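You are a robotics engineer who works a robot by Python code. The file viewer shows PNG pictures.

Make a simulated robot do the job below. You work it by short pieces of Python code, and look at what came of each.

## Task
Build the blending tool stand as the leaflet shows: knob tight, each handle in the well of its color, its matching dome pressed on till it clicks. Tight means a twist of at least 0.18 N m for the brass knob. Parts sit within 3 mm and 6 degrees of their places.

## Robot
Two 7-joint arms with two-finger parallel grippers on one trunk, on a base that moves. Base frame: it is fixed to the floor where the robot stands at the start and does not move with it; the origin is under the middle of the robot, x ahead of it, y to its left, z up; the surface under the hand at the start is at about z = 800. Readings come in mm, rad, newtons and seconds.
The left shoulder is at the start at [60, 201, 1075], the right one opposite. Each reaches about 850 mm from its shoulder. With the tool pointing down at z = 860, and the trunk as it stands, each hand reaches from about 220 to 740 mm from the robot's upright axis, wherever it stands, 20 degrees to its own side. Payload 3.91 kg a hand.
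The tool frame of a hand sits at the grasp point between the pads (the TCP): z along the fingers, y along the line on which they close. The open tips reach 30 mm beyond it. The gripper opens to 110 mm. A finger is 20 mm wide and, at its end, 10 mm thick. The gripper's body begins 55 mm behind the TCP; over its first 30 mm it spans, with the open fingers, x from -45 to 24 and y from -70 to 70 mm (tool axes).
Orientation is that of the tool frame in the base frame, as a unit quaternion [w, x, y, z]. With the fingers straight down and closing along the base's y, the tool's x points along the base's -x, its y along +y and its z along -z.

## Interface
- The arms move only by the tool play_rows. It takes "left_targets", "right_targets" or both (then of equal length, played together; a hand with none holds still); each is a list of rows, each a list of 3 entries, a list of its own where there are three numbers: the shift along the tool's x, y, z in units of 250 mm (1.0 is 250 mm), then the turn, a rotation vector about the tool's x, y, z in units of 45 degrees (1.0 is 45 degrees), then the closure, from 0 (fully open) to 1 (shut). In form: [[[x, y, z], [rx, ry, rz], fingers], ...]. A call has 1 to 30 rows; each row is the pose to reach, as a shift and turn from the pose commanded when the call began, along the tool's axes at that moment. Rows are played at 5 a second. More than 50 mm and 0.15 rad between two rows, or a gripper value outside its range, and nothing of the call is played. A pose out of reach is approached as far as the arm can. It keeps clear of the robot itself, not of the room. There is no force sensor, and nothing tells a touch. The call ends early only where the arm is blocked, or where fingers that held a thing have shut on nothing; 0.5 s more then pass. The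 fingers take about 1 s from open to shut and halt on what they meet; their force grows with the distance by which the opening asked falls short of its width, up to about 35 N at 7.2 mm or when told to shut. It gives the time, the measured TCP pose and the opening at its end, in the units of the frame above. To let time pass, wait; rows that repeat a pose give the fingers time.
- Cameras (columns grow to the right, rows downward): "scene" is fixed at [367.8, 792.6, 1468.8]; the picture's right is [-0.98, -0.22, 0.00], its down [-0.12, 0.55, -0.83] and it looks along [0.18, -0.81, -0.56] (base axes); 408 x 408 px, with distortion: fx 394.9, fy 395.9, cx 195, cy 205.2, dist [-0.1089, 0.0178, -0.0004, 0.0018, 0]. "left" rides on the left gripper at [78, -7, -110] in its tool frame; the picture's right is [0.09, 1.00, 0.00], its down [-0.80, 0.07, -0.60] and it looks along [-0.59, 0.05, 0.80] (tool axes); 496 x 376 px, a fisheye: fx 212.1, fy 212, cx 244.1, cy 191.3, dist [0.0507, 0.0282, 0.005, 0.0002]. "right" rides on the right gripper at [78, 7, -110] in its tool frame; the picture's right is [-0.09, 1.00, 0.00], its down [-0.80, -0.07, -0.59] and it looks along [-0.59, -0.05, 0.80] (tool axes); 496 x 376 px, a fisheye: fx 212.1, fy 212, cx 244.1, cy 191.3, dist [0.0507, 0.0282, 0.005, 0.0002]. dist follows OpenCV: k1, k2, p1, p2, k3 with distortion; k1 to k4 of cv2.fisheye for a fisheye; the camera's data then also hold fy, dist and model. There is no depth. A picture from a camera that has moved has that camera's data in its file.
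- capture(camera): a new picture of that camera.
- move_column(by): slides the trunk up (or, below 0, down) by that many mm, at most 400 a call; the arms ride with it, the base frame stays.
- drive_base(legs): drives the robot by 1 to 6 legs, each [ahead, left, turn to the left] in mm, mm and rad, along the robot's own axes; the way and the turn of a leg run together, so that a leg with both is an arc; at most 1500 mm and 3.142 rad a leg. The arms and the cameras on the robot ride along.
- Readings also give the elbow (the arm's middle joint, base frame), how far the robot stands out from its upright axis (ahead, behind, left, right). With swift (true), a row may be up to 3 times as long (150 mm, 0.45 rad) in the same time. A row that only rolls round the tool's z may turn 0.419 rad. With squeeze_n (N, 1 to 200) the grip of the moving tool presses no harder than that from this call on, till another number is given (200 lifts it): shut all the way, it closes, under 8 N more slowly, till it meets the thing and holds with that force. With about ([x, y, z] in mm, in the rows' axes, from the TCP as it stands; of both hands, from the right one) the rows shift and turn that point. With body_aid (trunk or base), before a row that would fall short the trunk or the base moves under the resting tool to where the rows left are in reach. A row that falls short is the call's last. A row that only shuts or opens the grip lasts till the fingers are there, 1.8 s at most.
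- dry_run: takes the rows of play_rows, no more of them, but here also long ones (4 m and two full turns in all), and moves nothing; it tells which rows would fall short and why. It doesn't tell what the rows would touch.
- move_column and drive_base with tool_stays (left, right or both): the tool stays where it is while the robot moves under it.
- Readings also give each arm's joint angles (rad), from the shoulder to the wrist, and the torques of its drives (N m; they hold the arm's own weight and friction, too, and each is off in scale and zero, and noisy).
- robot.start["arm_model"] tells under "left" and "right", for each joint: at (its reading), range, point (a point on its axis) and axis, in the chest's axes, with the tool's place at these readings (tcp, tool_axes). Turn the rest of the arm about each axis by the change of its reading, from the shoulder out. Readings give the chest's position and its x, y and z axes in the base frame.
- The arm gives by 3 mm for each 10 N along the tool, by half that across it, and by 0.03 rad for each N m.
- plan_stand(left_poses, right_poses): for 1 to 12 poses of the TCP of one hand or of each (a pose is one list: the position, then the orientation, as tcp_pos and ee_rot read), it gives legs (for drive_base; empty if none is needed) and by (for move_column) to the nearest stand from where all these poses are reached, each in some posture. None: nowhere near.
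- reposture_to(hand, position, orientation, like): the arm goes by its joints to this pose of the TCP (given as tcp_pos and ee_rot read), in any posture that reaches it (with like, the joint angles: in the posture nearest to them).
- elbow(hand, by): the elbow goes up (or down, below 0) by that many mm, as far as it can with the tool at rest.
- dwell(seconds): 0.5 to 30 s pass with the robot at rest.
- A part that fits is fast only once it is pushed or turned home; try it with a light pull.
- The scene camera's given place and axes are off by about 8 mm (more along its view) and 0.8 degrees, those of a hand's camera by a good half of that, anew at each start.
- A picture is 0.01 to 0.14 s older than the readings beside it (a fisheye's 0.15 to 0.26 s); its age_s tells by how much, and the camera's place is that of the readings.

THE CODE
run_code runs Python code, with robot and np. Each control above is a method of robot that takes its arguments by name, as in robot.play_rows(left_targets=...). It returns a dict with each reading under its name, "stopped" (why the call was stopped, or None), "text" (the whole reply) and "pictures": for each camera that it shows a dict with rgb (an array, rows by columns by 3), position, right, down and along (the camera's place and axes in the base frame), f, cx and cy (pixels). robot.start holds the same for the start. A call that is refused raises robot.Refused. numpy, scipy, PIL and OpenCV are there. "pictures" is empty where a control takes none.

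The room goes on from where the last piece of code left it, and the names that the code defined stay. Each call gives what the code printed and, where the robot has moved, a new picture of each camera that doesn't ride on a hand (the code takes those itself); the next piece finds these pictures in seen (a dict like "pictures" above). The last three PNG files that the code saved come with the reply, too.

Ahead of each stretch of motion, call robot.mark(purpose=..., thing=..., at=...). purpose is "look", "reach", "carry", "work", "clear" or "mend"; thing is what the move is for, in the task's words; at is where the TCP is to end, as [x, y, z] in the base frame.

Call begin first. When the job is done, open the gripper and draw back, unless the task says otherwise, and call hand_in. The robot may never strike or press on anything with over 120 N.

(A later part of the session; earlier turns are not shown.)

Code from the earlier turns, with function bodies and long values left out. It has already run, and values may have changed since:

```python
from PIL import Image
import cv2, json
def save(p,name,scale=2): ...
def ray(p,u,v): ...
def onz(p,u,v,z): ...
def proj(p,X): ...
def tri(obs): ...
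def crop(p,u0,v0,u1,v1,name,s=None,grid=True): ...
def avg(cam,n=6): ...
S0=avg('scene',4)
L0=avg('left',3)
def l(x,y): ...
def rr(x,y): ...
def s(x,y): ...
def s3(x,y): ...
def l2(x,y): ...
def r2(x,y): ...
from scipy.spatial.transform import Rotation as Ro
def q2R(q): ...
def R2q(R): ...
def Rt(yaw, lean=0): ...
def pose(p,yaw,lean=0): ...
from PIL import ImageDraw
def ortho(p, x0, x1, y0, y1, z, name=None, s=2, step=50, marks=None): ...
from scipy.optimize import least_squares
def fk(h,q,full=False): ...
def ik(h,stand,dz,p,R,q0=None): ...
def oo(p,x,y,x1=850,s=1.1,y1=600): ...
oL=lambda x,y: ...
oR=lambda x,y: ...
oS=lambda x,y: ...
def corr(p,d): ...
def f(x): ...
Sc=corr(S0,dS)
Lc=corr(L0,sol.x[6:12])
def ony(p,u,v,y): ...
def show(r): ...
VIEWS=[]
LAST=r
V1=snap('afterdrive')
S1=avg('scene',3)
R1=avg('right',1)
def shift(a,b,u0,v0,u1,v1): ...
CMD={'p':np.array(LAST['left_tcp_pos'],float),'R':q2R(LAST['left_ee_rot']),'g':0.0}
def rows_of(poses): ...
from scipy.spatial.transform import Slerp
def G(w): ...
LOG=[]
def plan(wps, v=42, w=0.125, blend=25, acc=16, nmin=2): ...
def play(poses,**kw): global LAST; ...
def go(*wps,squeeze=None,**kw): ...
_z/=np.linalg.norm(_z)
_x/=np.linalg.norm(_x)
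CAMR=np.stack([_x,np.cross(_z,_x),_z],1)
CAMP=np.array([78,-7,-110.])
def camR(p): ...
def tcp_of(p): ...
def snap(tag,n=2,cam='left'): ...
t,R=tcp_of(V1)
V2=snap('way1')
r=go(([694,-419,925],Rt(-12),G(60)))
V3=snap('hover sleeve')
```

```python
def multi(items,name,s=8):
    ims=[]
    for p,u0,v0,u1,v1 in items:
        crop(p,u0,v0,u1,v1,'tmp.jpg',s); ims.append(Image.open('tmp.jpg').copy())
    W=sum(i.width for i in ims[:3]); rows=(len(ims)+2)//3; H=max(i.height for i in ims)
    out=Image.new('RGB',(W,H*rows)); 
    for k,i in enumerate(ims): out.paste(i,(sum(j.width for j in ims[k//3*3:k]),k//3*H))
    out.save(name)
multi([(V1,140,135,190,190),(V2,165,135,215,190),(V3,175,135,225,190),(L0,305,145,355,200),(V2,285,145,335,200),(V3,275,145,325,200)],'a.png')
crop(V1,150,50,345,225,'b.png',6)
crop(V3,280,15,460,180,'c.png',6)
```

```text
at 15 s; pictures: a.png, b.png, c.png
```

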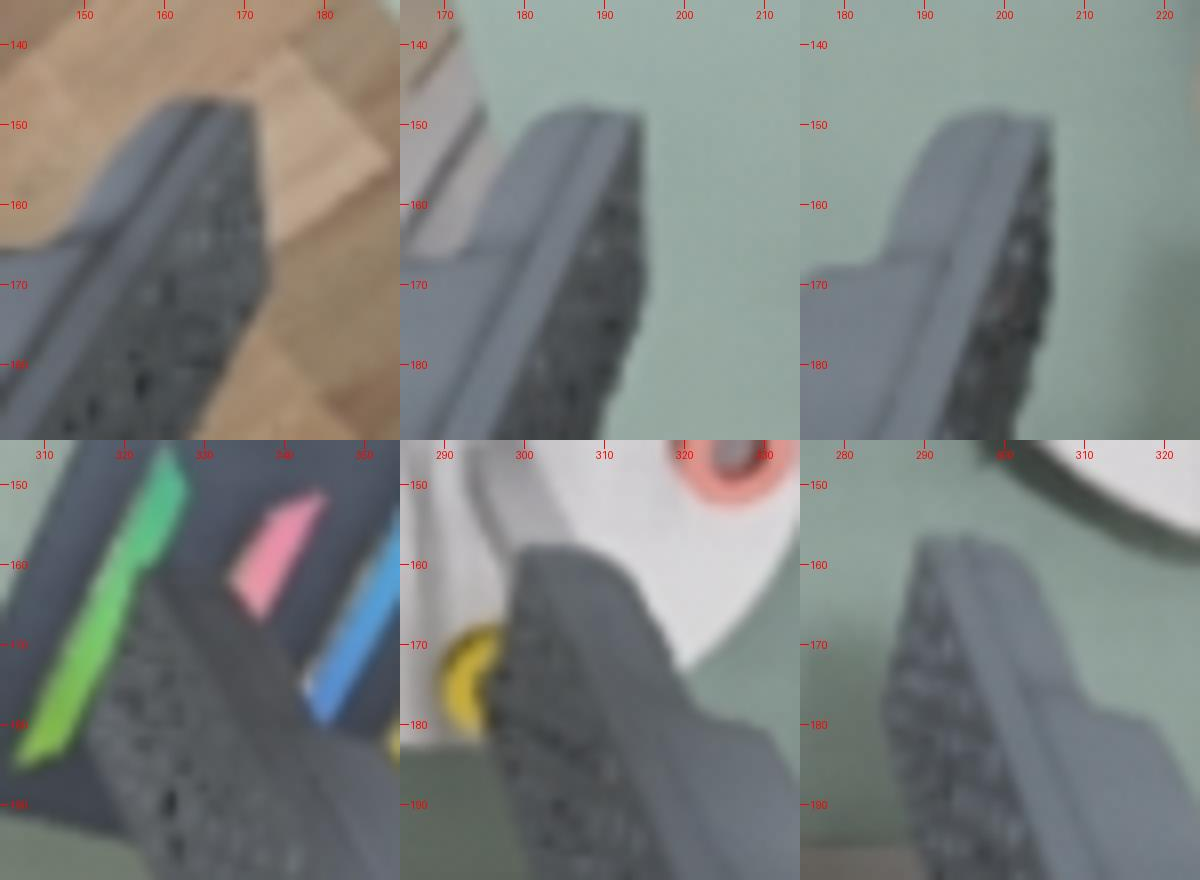

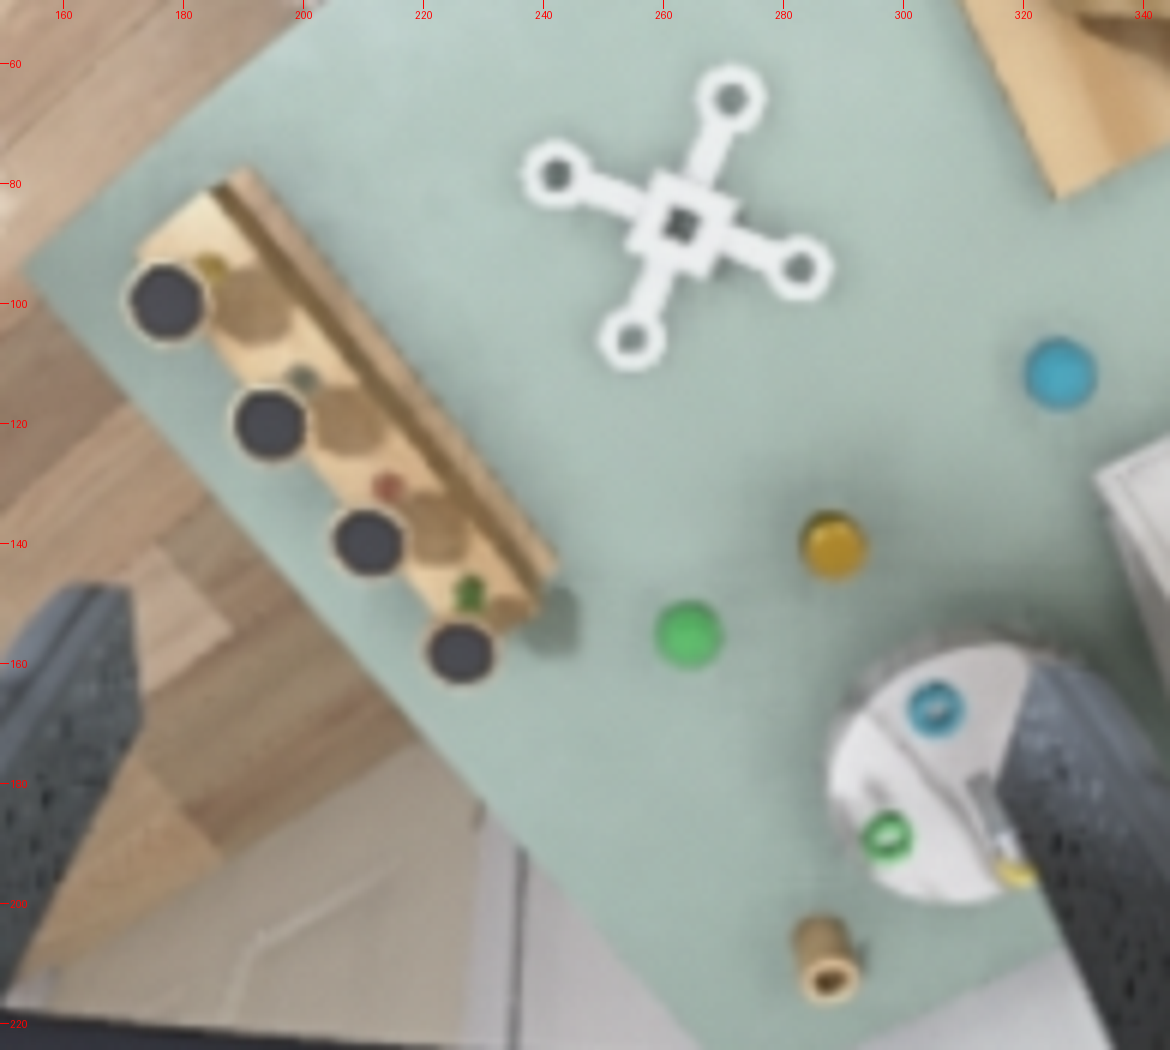

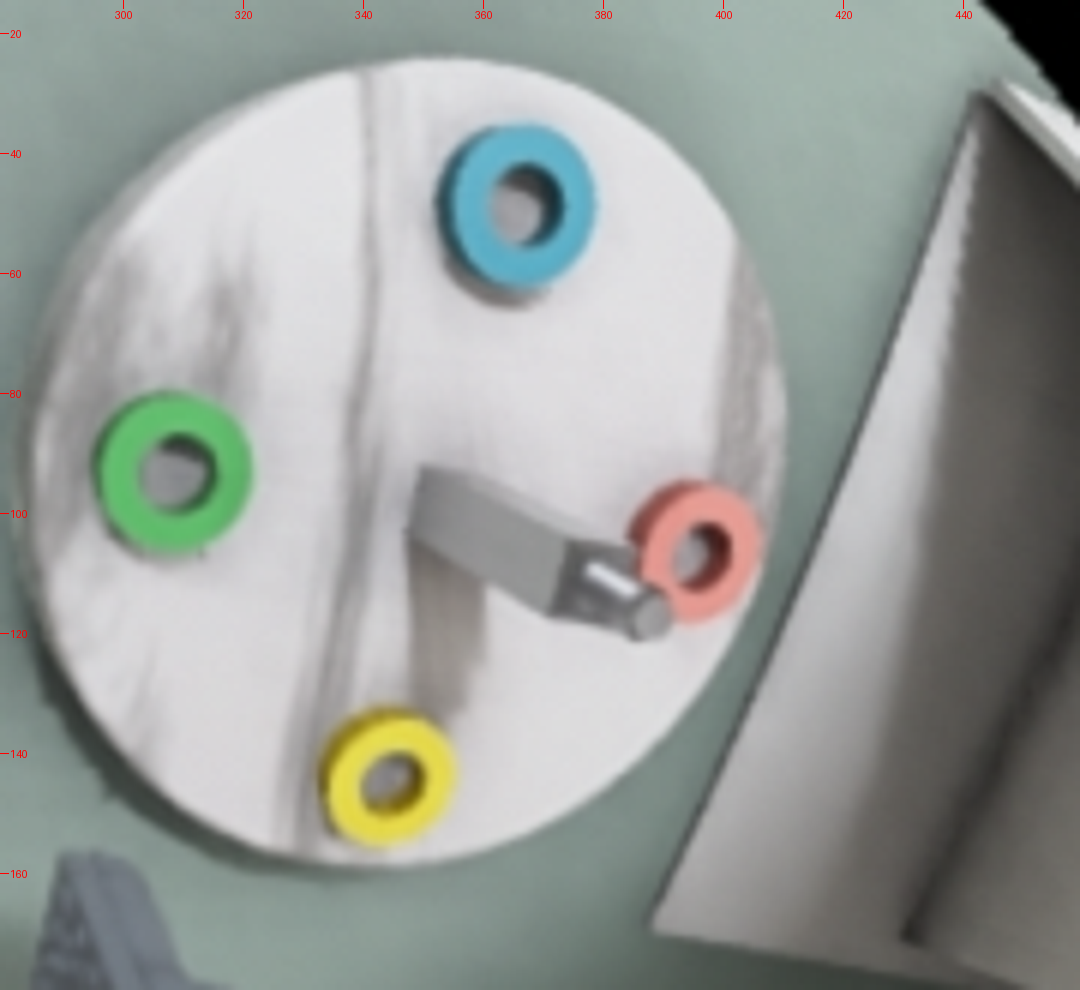

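```python
L0['read']={k:v for k,v in robot.start.items() if k not in('pictures',)}; L0['tag']='start'
def px(p,u0,v0,s): return lambda x,y:(p,u0+x/s-.5,v0+y/s-.5)
v1=px(V1,150,50,6); v2=px(V2,210,30,6); v3=px(V3,280,15,6); v3b=px(V3,200,70,5); v2f=px(V2,0,0,2)
OBS={
'hub':[l(561,440),v1(681,225)],'ring1':[l(512,322),v1(557,174)],'ring2':[l(663,372),v1(731,98)],'ring3':[l(643,539),v1(800,268)],'ring4':[l(500,490),v1(631,339)],
'green':[l(442,733),v1(689,634),v2(167,231)],'teal':[v1(1060,373),v2(920,117)],'knobtop':[l(553,763),v1(834,549),v2(483,167)],
'wb':[l(574,933),v1(937,709),v2(518,535),v3(525,205)],'wg':[l(507,993),v1(888,837),v2(338,735),v3(177,473)],'wr':[v2(702,696),v3(703,555)],'wy':[v3(392,783)],
'sleevetop':[l(432,1061),v1(829,980),v2(140,948),v3b(201,388)],
'stud':[v3(651,620),l(535,1085)],
'hy':[l(92,203),v1(167,302)],'hb':[l(116,356),v1(270,424)],'hr':[l(145,500),v1(368,542)],'hg':[l(178,627),v1(461,653),v2f(342,17)],
'leafBR':[v1(1094,475),v2(889,299),v3(983,82)],'leaffoot':[v2(787,902),v3(648,931)],
'rackfoot':[l(380,606),v1(560,565),v2f(423,63)],
'leafTR':[(V1,393.5,238),v2f(857,575)],
}
FOBS=[]
def fo(u0,v0,ox,oy,w,side,near,far):
    for sx,pt in ((1,near),(-1,far)):
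        if pt: FOBS.append((sx,side,w,u0+(pt[0]-ox)/8-.5,v0+(pt[1]-oy)/8-.5))
fo(140,135,0,0,110,-1,(255,101),(271,280)); fo(165,135,400,0,75,-1,(645,113),(647,293)); fo(175,135,800,0,59.7,-1,(1054,118),(1052,298))
fo(305,145,0,440,110,1,(140,567),(87,737)); fo(285,145,400,440,75,1,(519,543),(481,715)); fo(275,145,800,440,59.7,1,(919,535),(882,708))
def viewprior(p):
    t,R=tcp_of(p); ts=[t,np.array(p['read']['left_tcp_pos'])]; Rs=[R,q2R(p['read']['left_ee_rot'])]; w=[1,1]; wr=[1,1]
    if p['tag'] not in('start','afterdrive') and not p.get('contact'):
        ts.append(p['cmd']['p']); Rs.append(p['cmd']['R']); w.append(5); wr.append(2)
    return np.average(ts,0,w),Ro.from_matrix(Rs).mean(wr).as_matrix(),1/np.sqrt(sum(w))
def mkcam(p,t,R,he):
    q=dict(p); C=R@cv2.Rodrigues(np.array(he[3:6]))[0]@CAMR; q['position']=t+R@(CAMP+he[:3]); q['right'],q['down'],q['along']=C.T; q['t']=t;q['R']=R
    q['f']=p['f']*(1+he[6]); q['fy']=p['fy']*(1+he[6]); return q
def shift_cmd(d):
    CMD['p']=CMD['p']+d
    for v in VIEWS[1:]: v['cmd']['p']=v['cmd']['p']+d
    for c,_ in LOG: c['p']=c['p']+d
shift_cmd(np.array([-0.2,2.7,0.5]))
HE=np.zeros(10); LM={}
def BA(verbose=True):
    global HE,CAMS
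    vs=[]; 
    for o in OBS.values():
        for p,u,v in o:
            if not any(p is a for a in vs): vs.append(p)
    idx={id(p):i for i,p in enumerate(vs)}; pri=[viewprior(p) for p in vs]; keys=list(OBS)
    X0=np.array([LM[k] if k in LM else (tri(OBS[k])[0] if len(OBS[k])>1 else onz(*OBS[k][0],832)) for k in keys])
    per=[[(j,u,v) for j,k in enumerate(keys) for p,u,v in OBS[k] if p is a] for a in vs]
    per=[(np.array([a[0] for a in b]),np.array([a[1:] for a in b])) for b in per]
    nv=len(vs)
    def cams(x): return [mkcam(p,pri[i][0]+x[10+6*i:13+6*i],cv2.Rodrigues(x[13+6*i:16+6*i].copy())[0]@pri[i][1],x[:10]) for i,p in enumerate(vs)]
    def f(x):
        he=x[:10]; X=x[10+6*nv:].reshape(-1,3); cs=cams(x); r=[]
        for c,(j,uv) in zip(cs,per): r.append(((proj(c,X[j])-uv)/0.3).ravel())
        c=mkcam(V1,np.zeros(3),np.eye(3),he)
        F=np.array(FOBS); Pt=np.stack([F[:,0]*(10+he[7]),F[:,1]*(F[:,2]/2+he[8]),np.full(len(F),30+he[9])],1)
        r.append(((proj(c,Pt)-F[:,3:])/0.4).ravel())
        r+= [he[:3]/3,he[3:6]/0.006,[he[6]/0.003,he[7]/0.7,he[8]/0.5,he[9]/0.7]]
        for i in range(nv): r+=[x[10+6*i:13+6*i]/(1.1*pri[i][2]),x[13+6*i:16+6*i]/0.0012]
        D=dict(zip(keys,X)); W=np.array([D[k] for k in['wb','wg','wy','wr']]); c0=W.mean(0)
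        r+=[(W[:,2]-c0[2])/0.1,(D['stud'][:2]-c0[:2])/0.1]
        for i in range(4):
            a=W[i]-c0; b=W[(i+1)%4]-c0; r.append(np.array([b[0]+a[1],b[1]-a[0]])/0.1)
        return np.concatenate(r)
    sol=least_squares(f,np.r_[HE,np.zeros(6*nv),X0.ravel()],loss='soft_l1',x_scale='jac',f_scale=1.5)
    HE=sol.x[:10].copy(); cs=cams(sol.x); CAMS={p['tag']:c for p,c in zip(vs,cs)}
    sd=np.sqrt(np.diag(np.linalg.pinv(sol.jac.T@sol.jac)))
    print('HE',HE.round(4),'\n sd',sd[:10].round(4),'rms',np.sqrt(np.mean(sol.fun**2)).round(2))
    for i,p in enumerate(vs): print('  view',p['tag'],sol.x[10+6*i:13+6*i].round(1),np.degrees(sol.x[13+6*i:16+6*i]).round(2),'t-cmd',(cs[i]['t']-p['cmd']['p']).round(1) if 'cmd' in p else '')
    for k,X in zip(keys,sol.x[10+6*nv:].reshape(-1,3)):
        LM[k]=X
        if verbose: print(k,X.round(1),[round(float(np.linalg.norm(proj(CAMS[p['tag']],X)-[u,v])),1) for p,u,v in OBS[k]])
np.set_printoptions(suppress=True,linewidth=160)
BA()
```

```text
HE [-2.9636 -0.6157  5.242   0.0073 -0.0028  0.0011  0.0031 -0.6752 -0.096  -0.1871] 
 sd [0.697  0.3582 1.2646 0.0021 0.0024 0.0016 0.0027 0.1216 0.2934 0.7112] rms 0.72
  view start [ 0.  -0.1 -0.2] [0.   0.04 0.04] t-cmd 
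  view afterdrive [-2.3 -1.2  0.5] [-0.04  0.02 -0.3 ] t-cmd [-2.3 -1.2  0.5]
  view way1 [ 0.6  0.2 -0.1] [ 0.01 -0.05 -0.  ] t-cmd [ 0.6  0.1 -0.3]
  view hover sleeve [-0.2  0.1 -0. ] [0.02 0.01 0.02] t-cmd [-0.1  0.2  0.3]
hub [ 391.7 -244.4  812.3] [0.2, 0.2]
ring1 [ 346.8 -265.7  801.7] [0.1, 0.0]
ring2 [ 369.8 -199.   802. ] [0.1, 0.1]
ring3 [ 436.5 -221.8  802.1] [0.1, 0.1]
ring4 [ 413.9 -289.6  801.2] [0.2, 0.2]
green [ 527.1 -359.3  803.8] [0.1, 0.2, 0.0]
teal [ 541.  -165.7  799.3] [0.2, 0.1]
knobtop [ 531.4 -284.4  819.2] [0.5, 0.1, 0.1]
wb [ 619.  -296.2  828.1] [0.2, 0.4, 0.1, 0.2]
wg [ 661.  -353.3  828.1] [0.5, 0.4, 0.2, 0.1]
wr [ 676.  -254.2  828.1] [0.2, 0.2]
wy [ 718.  -311.2  828.1] [0.1]
sleevetop [ 707.9 -424.6  834.5] [0.4, 0.2, 0.0, 0.2]
stud [ 668.5 -303.7  885. ] [0.1, 0.7]
hy [ 277.5 -377.   885. ] [0.2, 0.2]
hb [ 330.9 -384.6  887.1] [0.3, 0.3]
hr [ 384.6 -392.9  888.2] [0.1, 0.1]
hg [ 437.5 -400.1  888.7] [0.4, 0.5, 0.2]
leafBR [ 588.  -178.6  796.7] [0.7, 0.4, 0.1]
leaffoot [ 775.3 -222.7  798.2] [0.1, 0.1]
rackfoot [ 464.8 -378.3  800. ] [0.4, 0.3, 0.3]
leafTR [ 742.6 -206.4 1057.5] [0.1, 0.1]
at 15 s; pictures: none, as the robot has not moved
```

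```python
def cal(p):
    if p['tag'] in CAMS: return CAMS[p['tag']]
    t,R,_=viewprior(p); return mkcam(p,t,R,HE)
def patch(c,X,half=25,s=8,circles=(),step=10,squares=()):
    ortho(c,X[0]-half,X[0]+half,X[1]-half,X[1]+half,X[2],'tmp.bmp',s,step); im=Image.open('tmp.bmp').copy(); d=ImageDraw.Draw(im); m=half*s
    for r_ in circles:
        for a in np.arange(0,360,10): x,y=m+r_*s*np.cos(np.radians(a)),m+r_*s*np.sin(np.radians(a)); d.ellipse([x-1,y-1,x+1,y+1],fill=(255,0,255))
    for h,yaw in squares:
        pts=[(m-h*1.4142*s*np.sin(np.radians(yaw+45+90*k)),m-h*1.4142*s*np.cos(np.radians(yaw+45+90*k))) for k in range(5)]; d.line(pts,fill=(255,0,255))
    d.line([m-4,m,m+4,m],fill=(0,255,255)); d.line([m,m-4,m,m+4],fill=(0,255,255)); d.text((m,2*m-12),'z=%.1f'%X[2],fill=(0,0,255))
    return im
def sheet(ims,name,cols=3):
    w=max(i.width for i in ims); h=max(i.height for i in ims); out=Image.new('RGB',(w*min(cols,len(ims)),h*((len(ims)+cols-1)//cols)))
    for k,i in enumerate(ims): out.paste(i,(k%cols*w,k//cols*h))
    out.save(name)
from scipy.ndimage import map_coordinates, gaussian_filter1d
def fitc(c,X,r0,search=2.0,angs=None,fixr=False,it=3,chan=None,sign=0,quiet=False):
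    X=np.array(X,float); angs=np.radians(np.arange(0,360,6) if angs is None else np.array(angs)); img=c['rgb'].astype(float)
    D=np.stack([np.cos(angs),np.sin(angs),0*angs],1); r_=r0
    for k in range(it):
        t=np.linspace(-search,search,61); uv=proj(c,X+D[:,None]*(r_+t)[None,:,None])
        prof=np.stack([map_coordinates(img[...,i],[uv[...,1],uv[...,0]],order=3,mode='nearest') for i in range(3)],-1)
        g=gaussian_filter1d(prof,2,axis=1,order=1)
        g=np.linalg.norm(g,axis=2) if chan is None else (np.abs(g@np.array(chan,float)) if sign==0 else sign*(g@np.array(chan,float)))
        j=g.argmax(1); E=(X+D*(r_+t[j])[:,None])[:,:2]
        s_=least_squares(lambda a:np.linalg.norm(E-a[:2],axis=1)-(r0 if fixr else a[2]),[X[0],X[1],r_],loss='cauchy',f_scale=0.15)
        X[:2]=s_.x[:2]; r_=r0 if fixr else s_.x[2]; search=max(search*0.7,1.0)
    if not quiet: print('  circle',X.round(2),'r',round(r_,2),'mad',np.median(np.abs(s_.fun)).round(2))
    return X,r_
c=cal(V3); B=LM['stud'].copy()
fitc(c,LM['sleevetop'],13.5); fitc(c,LM['sleevetop'],8)
for k in ['wb','wg','wy','wr']: fitc(c,LM[k],12); fitc(c,LM[k],6)
YAWB=np.degrees(np.arctan2(*(LM['wy']-LM['wb'])[[1,0]])); print(YAWB)
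sheet([patch(c,LM['sleevetop'],circles=[8,13.5]),patch(c,[*LM['sleevetop'][:2],796],circles=[13.5]),patch(c,[B[0],B[1],822],squares=[(5,YAWB)]),patch(c,[B[0],B[1],870],squares=[(5,YAWB)]),patch(c,B,circles=[3]),patch(c,[B[0],B[1],822],80,2.5,circles=[68],step=50)],'a.png')
```

```text
circle [ 707.98 -424.74  834.46] r 14.91 mad 0.12
  circle [ 708.06 -424.69  834.46] r 8.73 mad 0.1
  circle [ 619.33 -296.21  828.09] r 12.41 mad 0.06
  circle [ 619.35 -296.05  828.09] r 6.51 mad 0.07
  circle [ 661.2  -353.15  828.1 ] r 12.45 mad 0.07
  circle [ 661.27 -353.08  828.1 ] r 6.57 mad 0.09
  circle [ 718.28 -311.22  828.1 ] r 12.48 mad 0.13
  circle [ 718.5  -311.06  828.1 ] r 6.49 mad 0.08
  circle [ 676.31 -254.09  828.1 ] r 12.51 mad 0.15
  circle [ 676.44 -254.16  828.1 ] r 6.46 mad 0.08
-8.612435903883984
at 15 s; pictures: a.png
```

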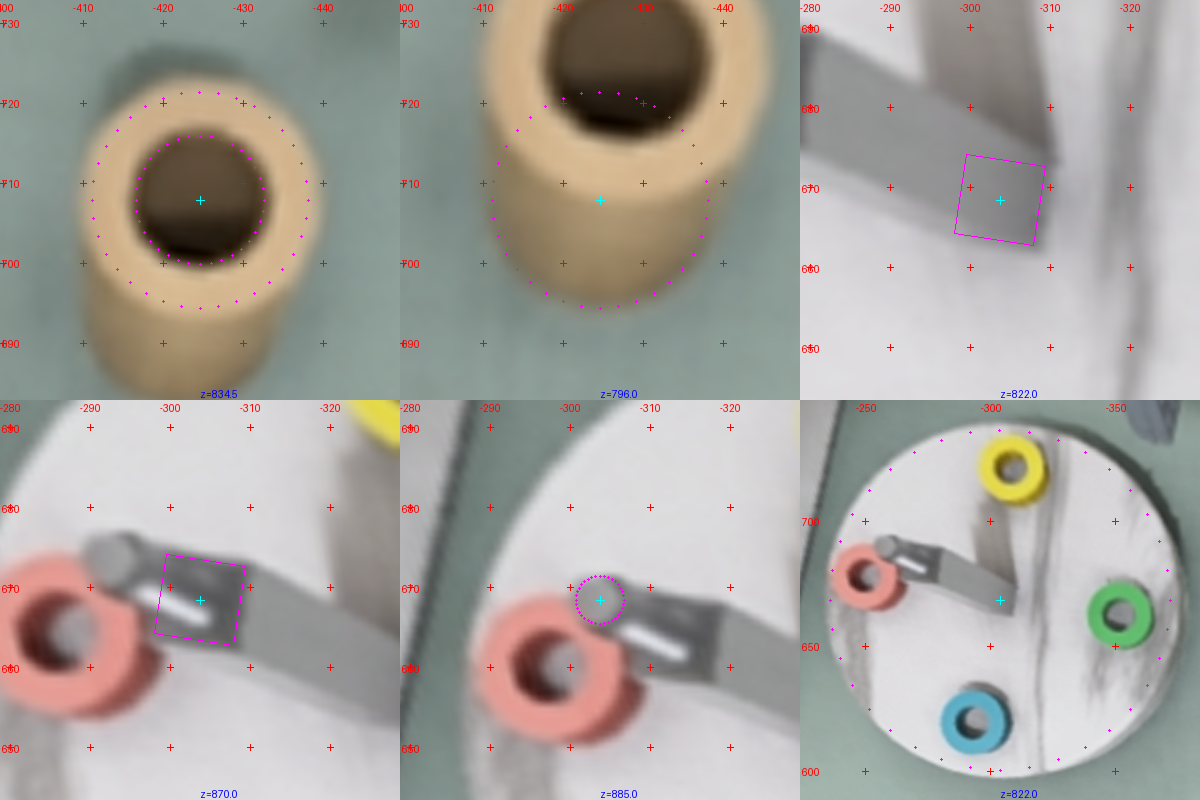

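```python
def grip(w,squeeze=None):
    return play([(CMD['p'],CMD['R'],G(w))],**({} if squeeze is None else dict(squeeze_n=squeeze)))
robot.mark(purpose='reach',thing='wooden sleeve of the blending tool stand',at=[708,-424.7,843])
ps=plan([([708,-424.8,885],None,G(48)),([708,-424.8,843],None,G(44))],v=30,blend=12)
print(robot.dry_run(left_targets=rows_of(ps))['text'])
play(ps)
V4=snap('at sleeve'); c=cal(V4); fitc(c,LM['sleevetop'],15); fitc(c,LM['sleevetop'],8.7); save(V4,'a.png',2)
```

```text
every row is in reach
t 16.5 stop None pos [708.8, -425.7, 843.2] w 45.1 q [0.122, 1.632, -0.192, 0.033, -0.159, 1.438, 0.548] tq [-9.23, -22.29, 0.73, -7.34, -0.07, 0.05, -0.04] chest [46.7, -73.2, 1124.9]
   euler zyx [-11.82   0.01   0.11]
   err [ 0.8 -0.9  0.2]
  snap at sleeve 3 camtcp-cmd [ 0.7 -1.5  1. ] [ 0.08  0.09 -0.05]
  circle [ 705.83 -423.81  834.46] r 14.73 mad 0.11
  circle [ 705.85 -423.74  834.46] r 8.79 mad 0.07
at 16 s; pictures: scene, a.png
```

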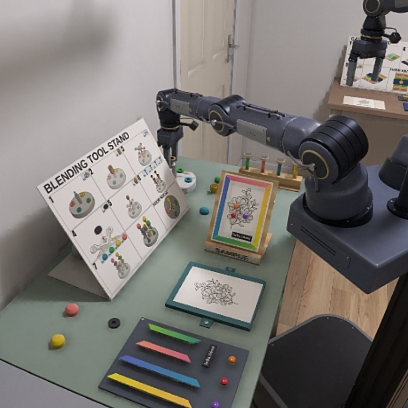

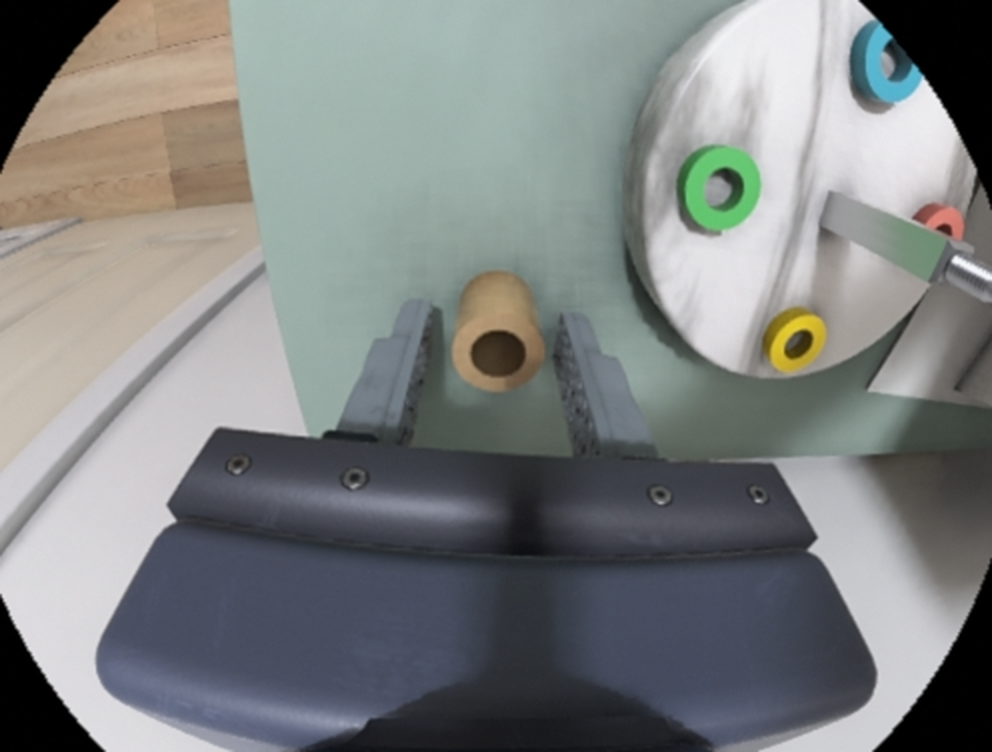

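```python
def setobs(k,p,uv):
    OBS[k]=[o for o in OBS.get(k,[]) if o[0] is not p]+[(p,float(uv[0]),float(uv[1]))]
def addc(k,p,radii,search=2.5,X=None,**kw):
    c=cal(p); X=LM[k] if X is None else X; Xs=[]
    for r_ in radii:
        X,_=fitc(c,X,r_,search,**kw); Xs.append(X)
    setobs(k,p,proj(c,np.mean(Xs,0)))
grip(0,squeeze=20)
V5=snap('sleeve held'); fitc(cal(V5),[706,-424,834.5],8.7)
for k in ['wb','wg','wy','wr']: addc(k,V3,[12.5,6.5])
for k in ['wb','wg','wr']: addc(k,V2,[12.5,6.5])
for k in ['wg','wy']: addc(k,V4,[12.5,6.5])
for p in [V2,V3,V4]: addc('sleevetop',p,[14.8,8.7])
setobs('leaffoot',V4,(866/2-.5,390/2-.5))
BA()
crop(V4,400,80,496,210,'a.png',8)
```

```text
t 18.0 stop None pos [708.9, -425.6, 842.7] w 28.2 q [0.124, 1.635, -0.192, 0.026, -0.157, 1.442, 0.548] tq [-9.29, -21.88, 1.0, -7.57, 0.04, 0.06, -0.03] chest [46.8, -73.3, 1124.9]
   euler zyx [-11.82  -0.01  -0.11]
   err [ 0.9 -0.8 -0.3]
  snap sleeve held 4 camtcp-cmd [ 0.8 -1.3  0.5] [ 0.01  0.16 -0.04]
  circle [ 706.39 -424.64  834.5 ] r 8.83 mad 0.07
  circle [ 619.32 -296.22  828.09] r 12.41 mad 0.05
  circle [ 619.36 -296.05  828.09] r 6.52 mad 0.08
  circle [ 660.99 -354.14  828.1 ] r 13.34 mad 0.18
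  circle [ 661.27 -353.07  828.1 ] r 6.57 mad 0.1
  circle [ 718.28 -311.22  828.1 ] r 12.48 mad 0.12
  circle [ 718.5  -311.05  828.1 ] r 6.49 mad 0.08
  circle [ 676.3  -254.09  828.1 ] r 12.52 mad 0.14
  circle [ 676.45 -254.16  828.1 ] r 6.47 mad 0.08
  circle [ 619.   -297.03  828.09] r 13.36 mad 0.27
  circle [ 619.96 -296.12  828.09] r 6.78 mad 0.12
  circle [ 660.41 -353.65  828.1 ] r 13.44 mad 0.21
  circle [ 662.04 -353.25  828.1 ] r 6.57 mad 0.11
  circle [ 676.94 -254.    828.1 ] r 12.3 mad 0.21
  circle [ 677.08 -254.01  828.1 ] r 6.41 mad 0.12
  circle [ 659.55 -352.18  828.1 ] r 12.47 mad 0.04
  circle [ 659.59 -352.13  828.1 ] r 6.61 mad 0.07
  circle [ 716.66 -310.26  828.1 ] r 12.48 mad 0.08
  circle [ 716.81 -310.18  828.1 ] r 6.48 mad 0.08
  circle [ 708.45 -424.84  834.46] r 14.92 mad 0.21
  circle [ 708.32 -424.8   834.46] r 8.5 mad 0.17
  circle [ 707.97 -424.74  834.46] r 14.91 mad 0.12
  circle [ 708.06 -424.69  834.46] r 8.72 mad 0.08
  circle [ 705.82 -423.81  834.46] r 14.74 mad 0.11
  circle [ 705.85 -423.74  834.46] r 8.78 mad 0.06
HE [-3.564  -0.6898  5.1088  0.007   0.0009  0.0005  0.0022 -0.6937 -0.1013 -0.1865] 
 sd [0.6716 0.3339 1.2453 0.002  0.0021 0.0016 0.0024 0.1208 0.2939 0.7109] rms 0.75
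  view start [ 0.2 -0.1  0. ] [-0.01  0.02  0.06] t-cmd 
  view afterdrive [-2.1 -2.   0.5] [-0.06  0.01 -0.28] t-cmd [-2.1 -2.   0.5]
  view way1 [ 0.4  0.4 -0.2] [ 0.02 -0.02  0.01] t-cmd [ 0.3  0.3 -0.5]
  view hover sleeve [-0.8  0.5 -0.1] [0.02 0.04 0.01] t-cmd [-0.8  0.5  0.2]
  view at sleeve [ 0.6 -0.5  0.1] [ 0.01 -0.02 -0.01] t-cmd [ 0.8 -0.8  0.3]
hub [ 390.9 -244.1  813. ] [0.2, 0.2]
ring1 [ 345.9 -265.4  802.6] [0.1, 0.1]
ring2 [ 368.9 -198.8  802.8] [0.1, 0.1]
ring3 [ 435.6 -221.4  802.7] [0.1, 0.1]
ring4 [ 413.  -289.2  801.9] [0.2, 0.2]
green [ 526.  -358.7  804.3] [0.1, 0.2, 0.1]
teal [ 539.7 -165.3  800.2] [0.1, 0.1]
knobtop [ 530.3 -283.9  819.6] [0.5, 0.1, 0.2]
wb [ 618.2 -295.6  828.3] [0.2, 0.4, 0.1, 0.3]
wg [ 660.2 -352.8  828.4] [0.5, 0.5, 0.4, 0.2, 0.2]
wr [ 675.3 -253.7  828.4] [0.0, 0.2]
wy [ 717.3 -310.8  828.4] [0.1, 0.0]
sleevetop [ 707.5 -424.3  833.3] [0.4, 0.3, 0.1, 0.1, 0.2]
stud [ 667.7 -303.2  885. ] [0.2, 0.7]
hy [ 277.1 -376.7  886. ] [0.2, 0.2]
hb [ 330.4 -384.3  887.9] [0.3, 0.2]
hr [ 384.  -392.6  888.9] [0.0, 0.0]
hg [ 436.8 -399.8  889.2] [0.3, 0.5, 0.1]
leafBR [ 586.7 -178.1  797.4] [0.7, 0.5, 0.1]
leaffoot [ 774.7 -221.3  796.5] [0.2, 0.2, 0.2]
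rackfoot [ 463.8 -377.8  800.7] [0.4, 0.3, 0.3]
leafTR [ 741.9 -206.4 1057.2] [0.1, 0.0]
at 18 s; pictures: scene, a.png
```

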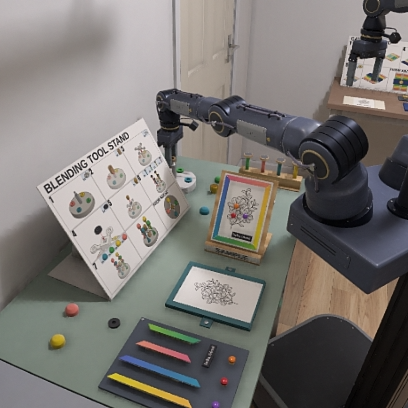

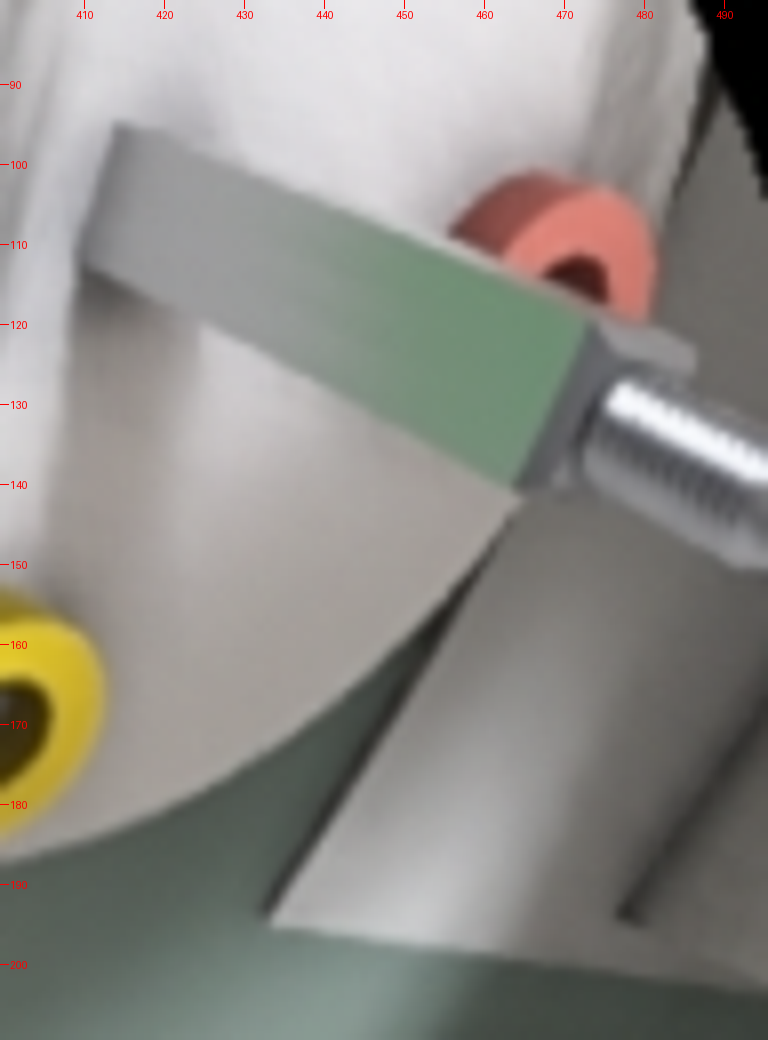

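```python
def addw(k,p,search=3):
    c=cal(p); X,r1=fitc(c,LM[k],6.5,search,quiet=True); X2,r2=fitc(c,X,12.45,0.9,fixr=True,quiet=True)
    print('  ',k,X.round(2),round(r1,2),(X2-X).round(2)[:2]); setobs(k,p,proj(c,(X+X2)/2))
for k in ['wb','wg','wy','wr']: addw(k,V3,1.5)
for k in ['wb','wg','wr']: addw(k,V2,1.5)
BA(False)
def BC(): return np.mean([LM[k] for k in ['wb','wg','wy','wr']],0)
def intool(c,X): return c['R'].T@(np.array(X)-c['t'])
c=cal(V4); B=BC()
for z in [820,821,822]: print(z,onz(c,400+116/8-.5,80+121/8-.5,z)[:2]-B[:2],onz(c,400+78/8-.5,80+262/8-.5,z)[:2]-B[:2])
for z in [867,869,871]: print(z,onz(c,400+589/8-.5,80+319/8-.5,z)[:2]-B[:2],onz(c,400+510/8-.5,80+491/8-.5,z)[:2]-B[:2])
c=cal(V5); X,_=fitc(c,LM['sleevetop'],8.7); held=intool(c,X); print('held',held)
tgt=np.array([B[0],B[1],939])-(CMD['R']@held)*[1,1,0]
robot.mark(purpose='carry',thing='wooden sleeve onto the post of the stand',at=[tgt[0],tgt[1],868])
go(([704,-418,945],None,None),([tgt[0]+3,tgt[1]-12,952],None,None),(tgt,None,None),v=36)
V6=snap('sleeve over post'); save(V6,'a.png',2)
```

```text
wb [ 618.3  -295.55  828.35] 6.52 [-0.03 -0.16]
   wg [ 660.23 -352.66  828.35] 6.57 [-0.08 -0.04]
   wy [ 717.32 -310.7   828.36] 6.48 [-0.22 -0.17]
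   wr [ 675.36 -253.72  828.36] 6.47 [-0.17  0.05]
   wb [ 618.75 -295.62  828.35] 6.77 [-1.8  -0.86]
   wg [ 660.71 -352.64  828.35] 6.55 [-0.13  0.18]
   wr [ 675.7  -253.55  828.36] 6.4 [-0.25  0.01]
HE [-3.6423 -0.7345  5.1454  0.0068  0.0012  0.0003  0.002  -0.6973 -0.1084 -0.1872] 
 sd [0.6706 0.3319 1.2437 0.002  0.0021 0.0016 0.0024 0.1208 0.2941 0.711 ] rms 0.74
  view start [ 0.2 -0.1  0. ] [-0.01  0.02  0.06] t-cmd 
  view afterdrive [-2.2 -2.1  0.5] [-0.06  0.01 -0.27] t-cmd [-2.2 -2.1  0.5]
  view way1 [ 0.4  0.3 -0.3] [ 0.03 -0.02 -0.  ] t-cmd [ 0.4  0.3 -0.5]
  view hover sleeve [-0.8  0.4 -0. ] [0.03 0.03 0.02] t-cmd [-0.8  0.5  0.2]
  view at sleeve [ 0.6 -0.4  0.2] [ 0.01 -0.02 -0.01] t-cmd [ 0.8 -0.8  0.3]
820 [-6.50847518 -3.86401489] [ 5.99577185 -4.92601006]
821 [-6.71767078 -4.72910031] [ 5.68902395 -5.7828103 ]
822 [-6.92686638 -5.59418574] [ 5.38227605 -6.63961053]
867 [-5.78069615 -0.79433982] [ 6.36753137 -2.48546276]
869 [-6.4592495  -3.60183832] [ 5.38968661 -5.25129768]
871 [-7.13780286 -6.40933682] [ 4.41184184 -8.01713261]
  circle [ 707.31 -424.77  833.18] r 8.91 mad 0.06
held [0.98195769 0.13398438 9.84545134]
t 20.2 stop None pos [668.9, -303.2, 940.9] w 28.1 q [0.07, 0.901, -0.209, 1.197, -0.213, 0.995, 0.555] tq [-8.02, -17.74, 1.41, -6.46, -0.02, 0.05, -0.04] chest [46.7, -72.8, 1125.2]
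   euler zyx [-11.82  -0.01  -0.11]
   err [0.2 0.2 1.9]
  snap sleeve over post 5 camtcp-cmd [ 1.8 -0.1  0.6] [-0.06  0.18  0.07]
at 20 s; pictures: scene, a.png
```

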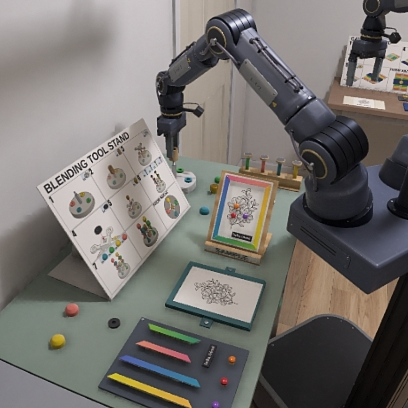

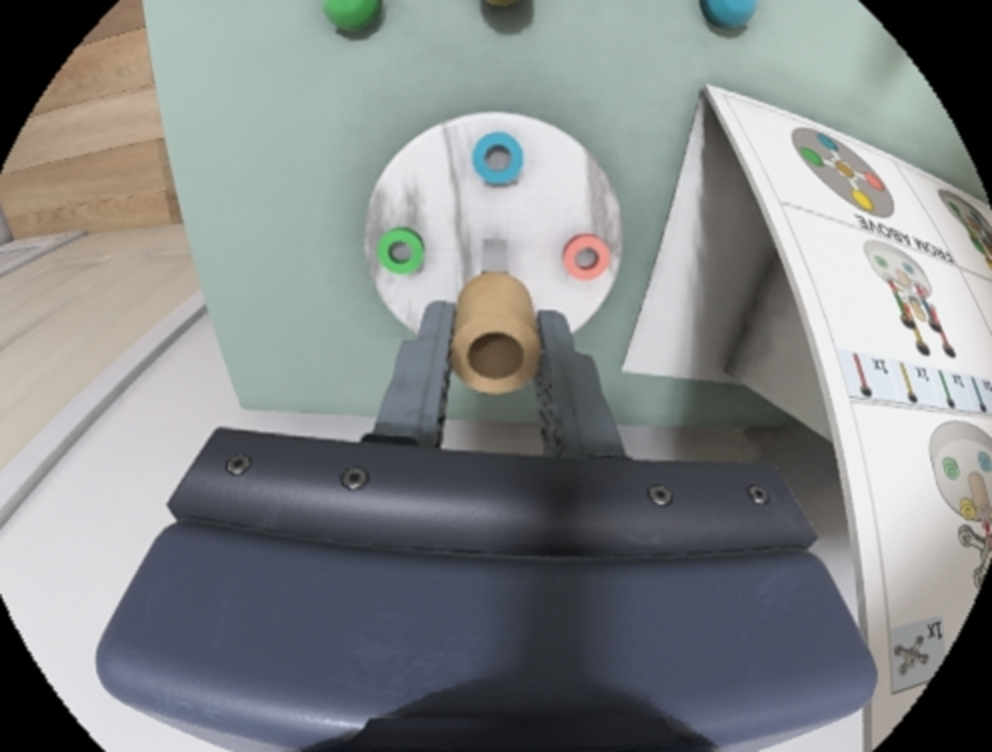

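```python
setobs('wb',V2,proj(cal(V2),[618.75,-295.62,828.35]))
for k in ['wb','wg','wr']: addw(k,V6)
setobs('leaffoot',V6,(622/2-.5,371/2-.5)); setobs('leafBR',V6,(705/2-.5,85/2-.5))
BA(False); B=BC(); print('B',B)
c=cal(V6); X,_=fitc(c,c['t']+c['R']@held,8.7); print(intool(c,X))
Xb,_=fitc(c,X-[0,0,36],15,angs=np.arange(95,245,5),fixr=True)
print('offset top',X-B,'bottom',Xb-B)
```

```text
wb [ 619.38 -295.72  828.21] 6.58 [-0.17 -0.06]
   wg [ 661.13 -352.79  828.23] 6.55 [-0.29  0.1 ]
   wr [ 676.12 -254.26  828.22] 6.54 [-0.08  0.23]
HE [-3.5215 -0.614   5.154   0.0073  0.0005  0.0009  0.0022 -0.694  -0.1085 -0.1867] 
 sd [0.6681 0.312  1.2417 0.0018 0.0021 0.0016 0.0023 0.1211 0.2939 0.711 ] rms 0.72
  view start [ 0.3 -0.1  0.1] [-0.01  0.02  0.08] t-cmd 
  view afterdrive [-1.9 -1.9  0.6] [-0.06  0.01 -0.25] t-cmd [-1.9 -1.9  0.6]
  view way1 [ 0.5  0.3 -0.2] [ 0.03 -0.03 -0.01] t-cmd [ 0.4  0.2 -0.5]
  view hover sleeve [-0.5  0.5 -0.1] [0.02 0.04 0.01] t-cmd [-0.5  0.5  0.1]
  view sleeve over post [-0.3  0.  -0. ] [-0.    0.01  0.01] t-cmd [-0.   0.   0.3]
  view at sleeve [ 0.9 -0.4  0.2] [ 0.01 -0.02 -0.01] t-cmd [ 1.1 -0.8  0.4]
B [ 668.10341527 -303.3616217   828.57892226]
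  circle [ 667.76 -302.94  929.46] r 8.94 mad 0.06
[0.95999856 0.20507557 9.84536385]
  circle [ 668.   -303.29  893.46] r 15 mad 0.12
offset top [ -0.34732553   0.42210987 100.88575471] bottom [-0.10629892  0.07080324 64.88575471]
at 20 s; pictures: none, as the robot has not moved
```

```python
xy=CMD['p'][:2]+[0.2,-0.25]
go(([*xy,907],None,None),v=7,acc=5)
V7=snap('sleeve engaged'); c=cal(V7); X,r_=fitc(c,c['t']+c['R']@held,8.9); h=intool(c,X); print(h)
for k in ['wb','wg','wr']: addw(k,V7)
if np.linalg.norm(h-held)<0.5 and abs(c['t'][2]-907)<1:
    go(([*xy,867.5],None,None),v=12,acc=6)
    V8=snap('sleeve down'); c=cal(V8); X,r_=fitc(c,c['t']+c['R']@held,8.9); print(intool(c,X))
    for k in ['wb','wg','wr']: addw(k,V8)
save(VIEWS[-1],'a.png',2)
```

```text
t 21.7 stop None pos [667.0, -304.4, 908.1] w 28.1 q [0.087, 0.956, -0.209, 1.197, -0.211, 0.934, 0.555] tq [-8.57, -18.36, 1.42, -5.51, -0.11, -0.1, 0.05] chest [46.8, -72.9, 1125.2]
   euler zyx [-11.82  -0.01  -0.11]
   err [-1.9 -0.8  1.1]
  snap sleeve engaged 6 camtcp-cmd [ 0.5 -2.   1.8] [-0.11  0.07  0.02]
  circle [ 667.81 -303.63  897.57] r 8.95 mad 0.07
[0.95771109 0.20991816 9.84536904]
   wb [ 618.31 -295.73  828.57] 6.55 [-0.26 -0.  ]
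   wg [ 659.59 -352.22  828.58] 6.45 [-0.21  0.22]
   wr [ 674.33 -254.59  828.58] 6.43 [ 0.04 -0.06]
t 23.1 stop None pos [667.5, -304.6, 870.6] w 28.1 q [0.112, 1.033, -0.211, 1.183, -0.209, 0.869, 0.553] tq [-6.33, -16.46, 1.3, -5.07, -0.14, -0.17, -0.06] chest [46.1, -72.6, 1125.3]
   euler zyx [-11.82  -0.01  -0.11]
   err [-1.4 -1.   3.1]
  snap sleeve down 7 camtcp-cmd [0.3 0.2 1.1] [-0.05  0.12  0.03]
  circle [ 667.5  -303.67  858.26] r 8.7 mad 0.23
[ 1.23443571 -0.18223528  9.8458174 ]
   wb [ 619.32 -295.31  828.57] 6.57 [-0.19 -0.01]
   wg [ 661.1  -352.36  828.58] 6.6 [-0.09  0.1 ]
   wr [ 676.14 -253.64  828.58] 6.49 [-0.14 -0.05]
at 23 s; pictures: scene, a.png
```

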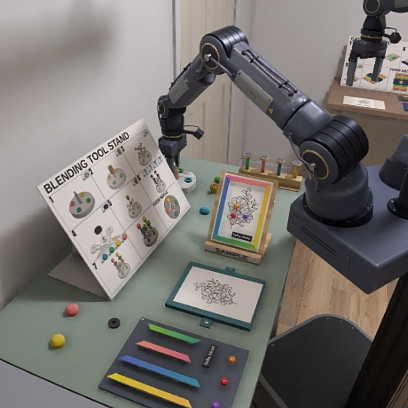

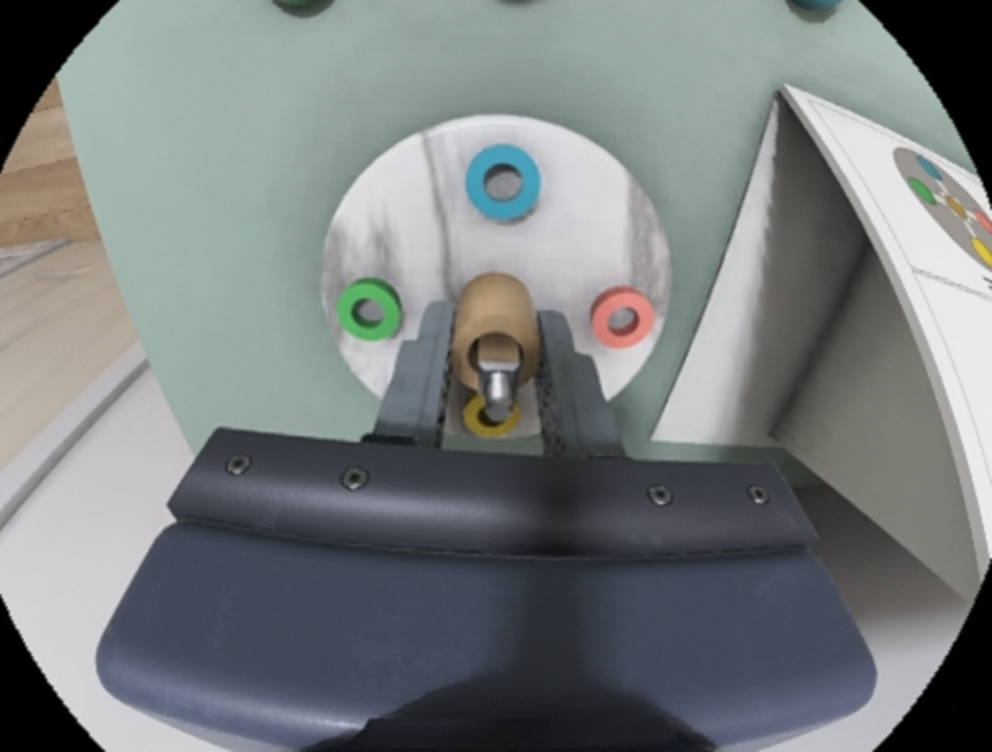

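```python
V8['contact']=True
crop(V8,215,125,285,225,'b.png',8)
robot.mark(purpose='clear',thing='wooden sleeve on the post',at=[*xy,935])
grip(42)
robot.mark(purpose='reach',thing='white cross of the blending tool stand',at=[391,-244,836])
ps=plan([([*xy,950],None,None),([450,-262,965],Rt(20),G(54)),([391,-244,895],Rt(26),G(54))],blend=25)
print(len(ps),robot.dry_run(left_targets=rows_of(ps))['text'])
play(ps)
V9=snap('hover cross'); save(V9,'a.png',2)
```

```text
t 23.9 stop None pos [667.6, -303.2, 867.7] w 42.3 q [0.113, 1.035, -0.211, 1.183, -0.209, 0.867, 0.553] tq [-8.57, -19.43, 1.47, -5.18, -0.08, -0.09, -0.01] chest [46.7, -72.8, 1125.1]
   euler zyx [-11.82   0.11  -0.01]
   err [-1.3  0.4  0.2]
12 every row is in reach
t 26.7 stop None pos [390.0, -243.4, 896.1] w 54.0 q [-0.548, 0.761, -0.461, 2.178, -0.11, 0.328, 1.595] tq [-4.48, -11.59, 0.83, -2.28, -0.08, -0.02, -0.06] chest [45.9, -72.8, 1125.2]
   euler zyx [25.88 -0.11 -0.03]
   err [-1.   0.6  1.1]
  snap hover cross 8 camtcp-cmd [-0.3 -0.6  1.7] [ 0.03 -0.09 -0.26]
at 27 s; pictures: scene, b.png, a.png
```

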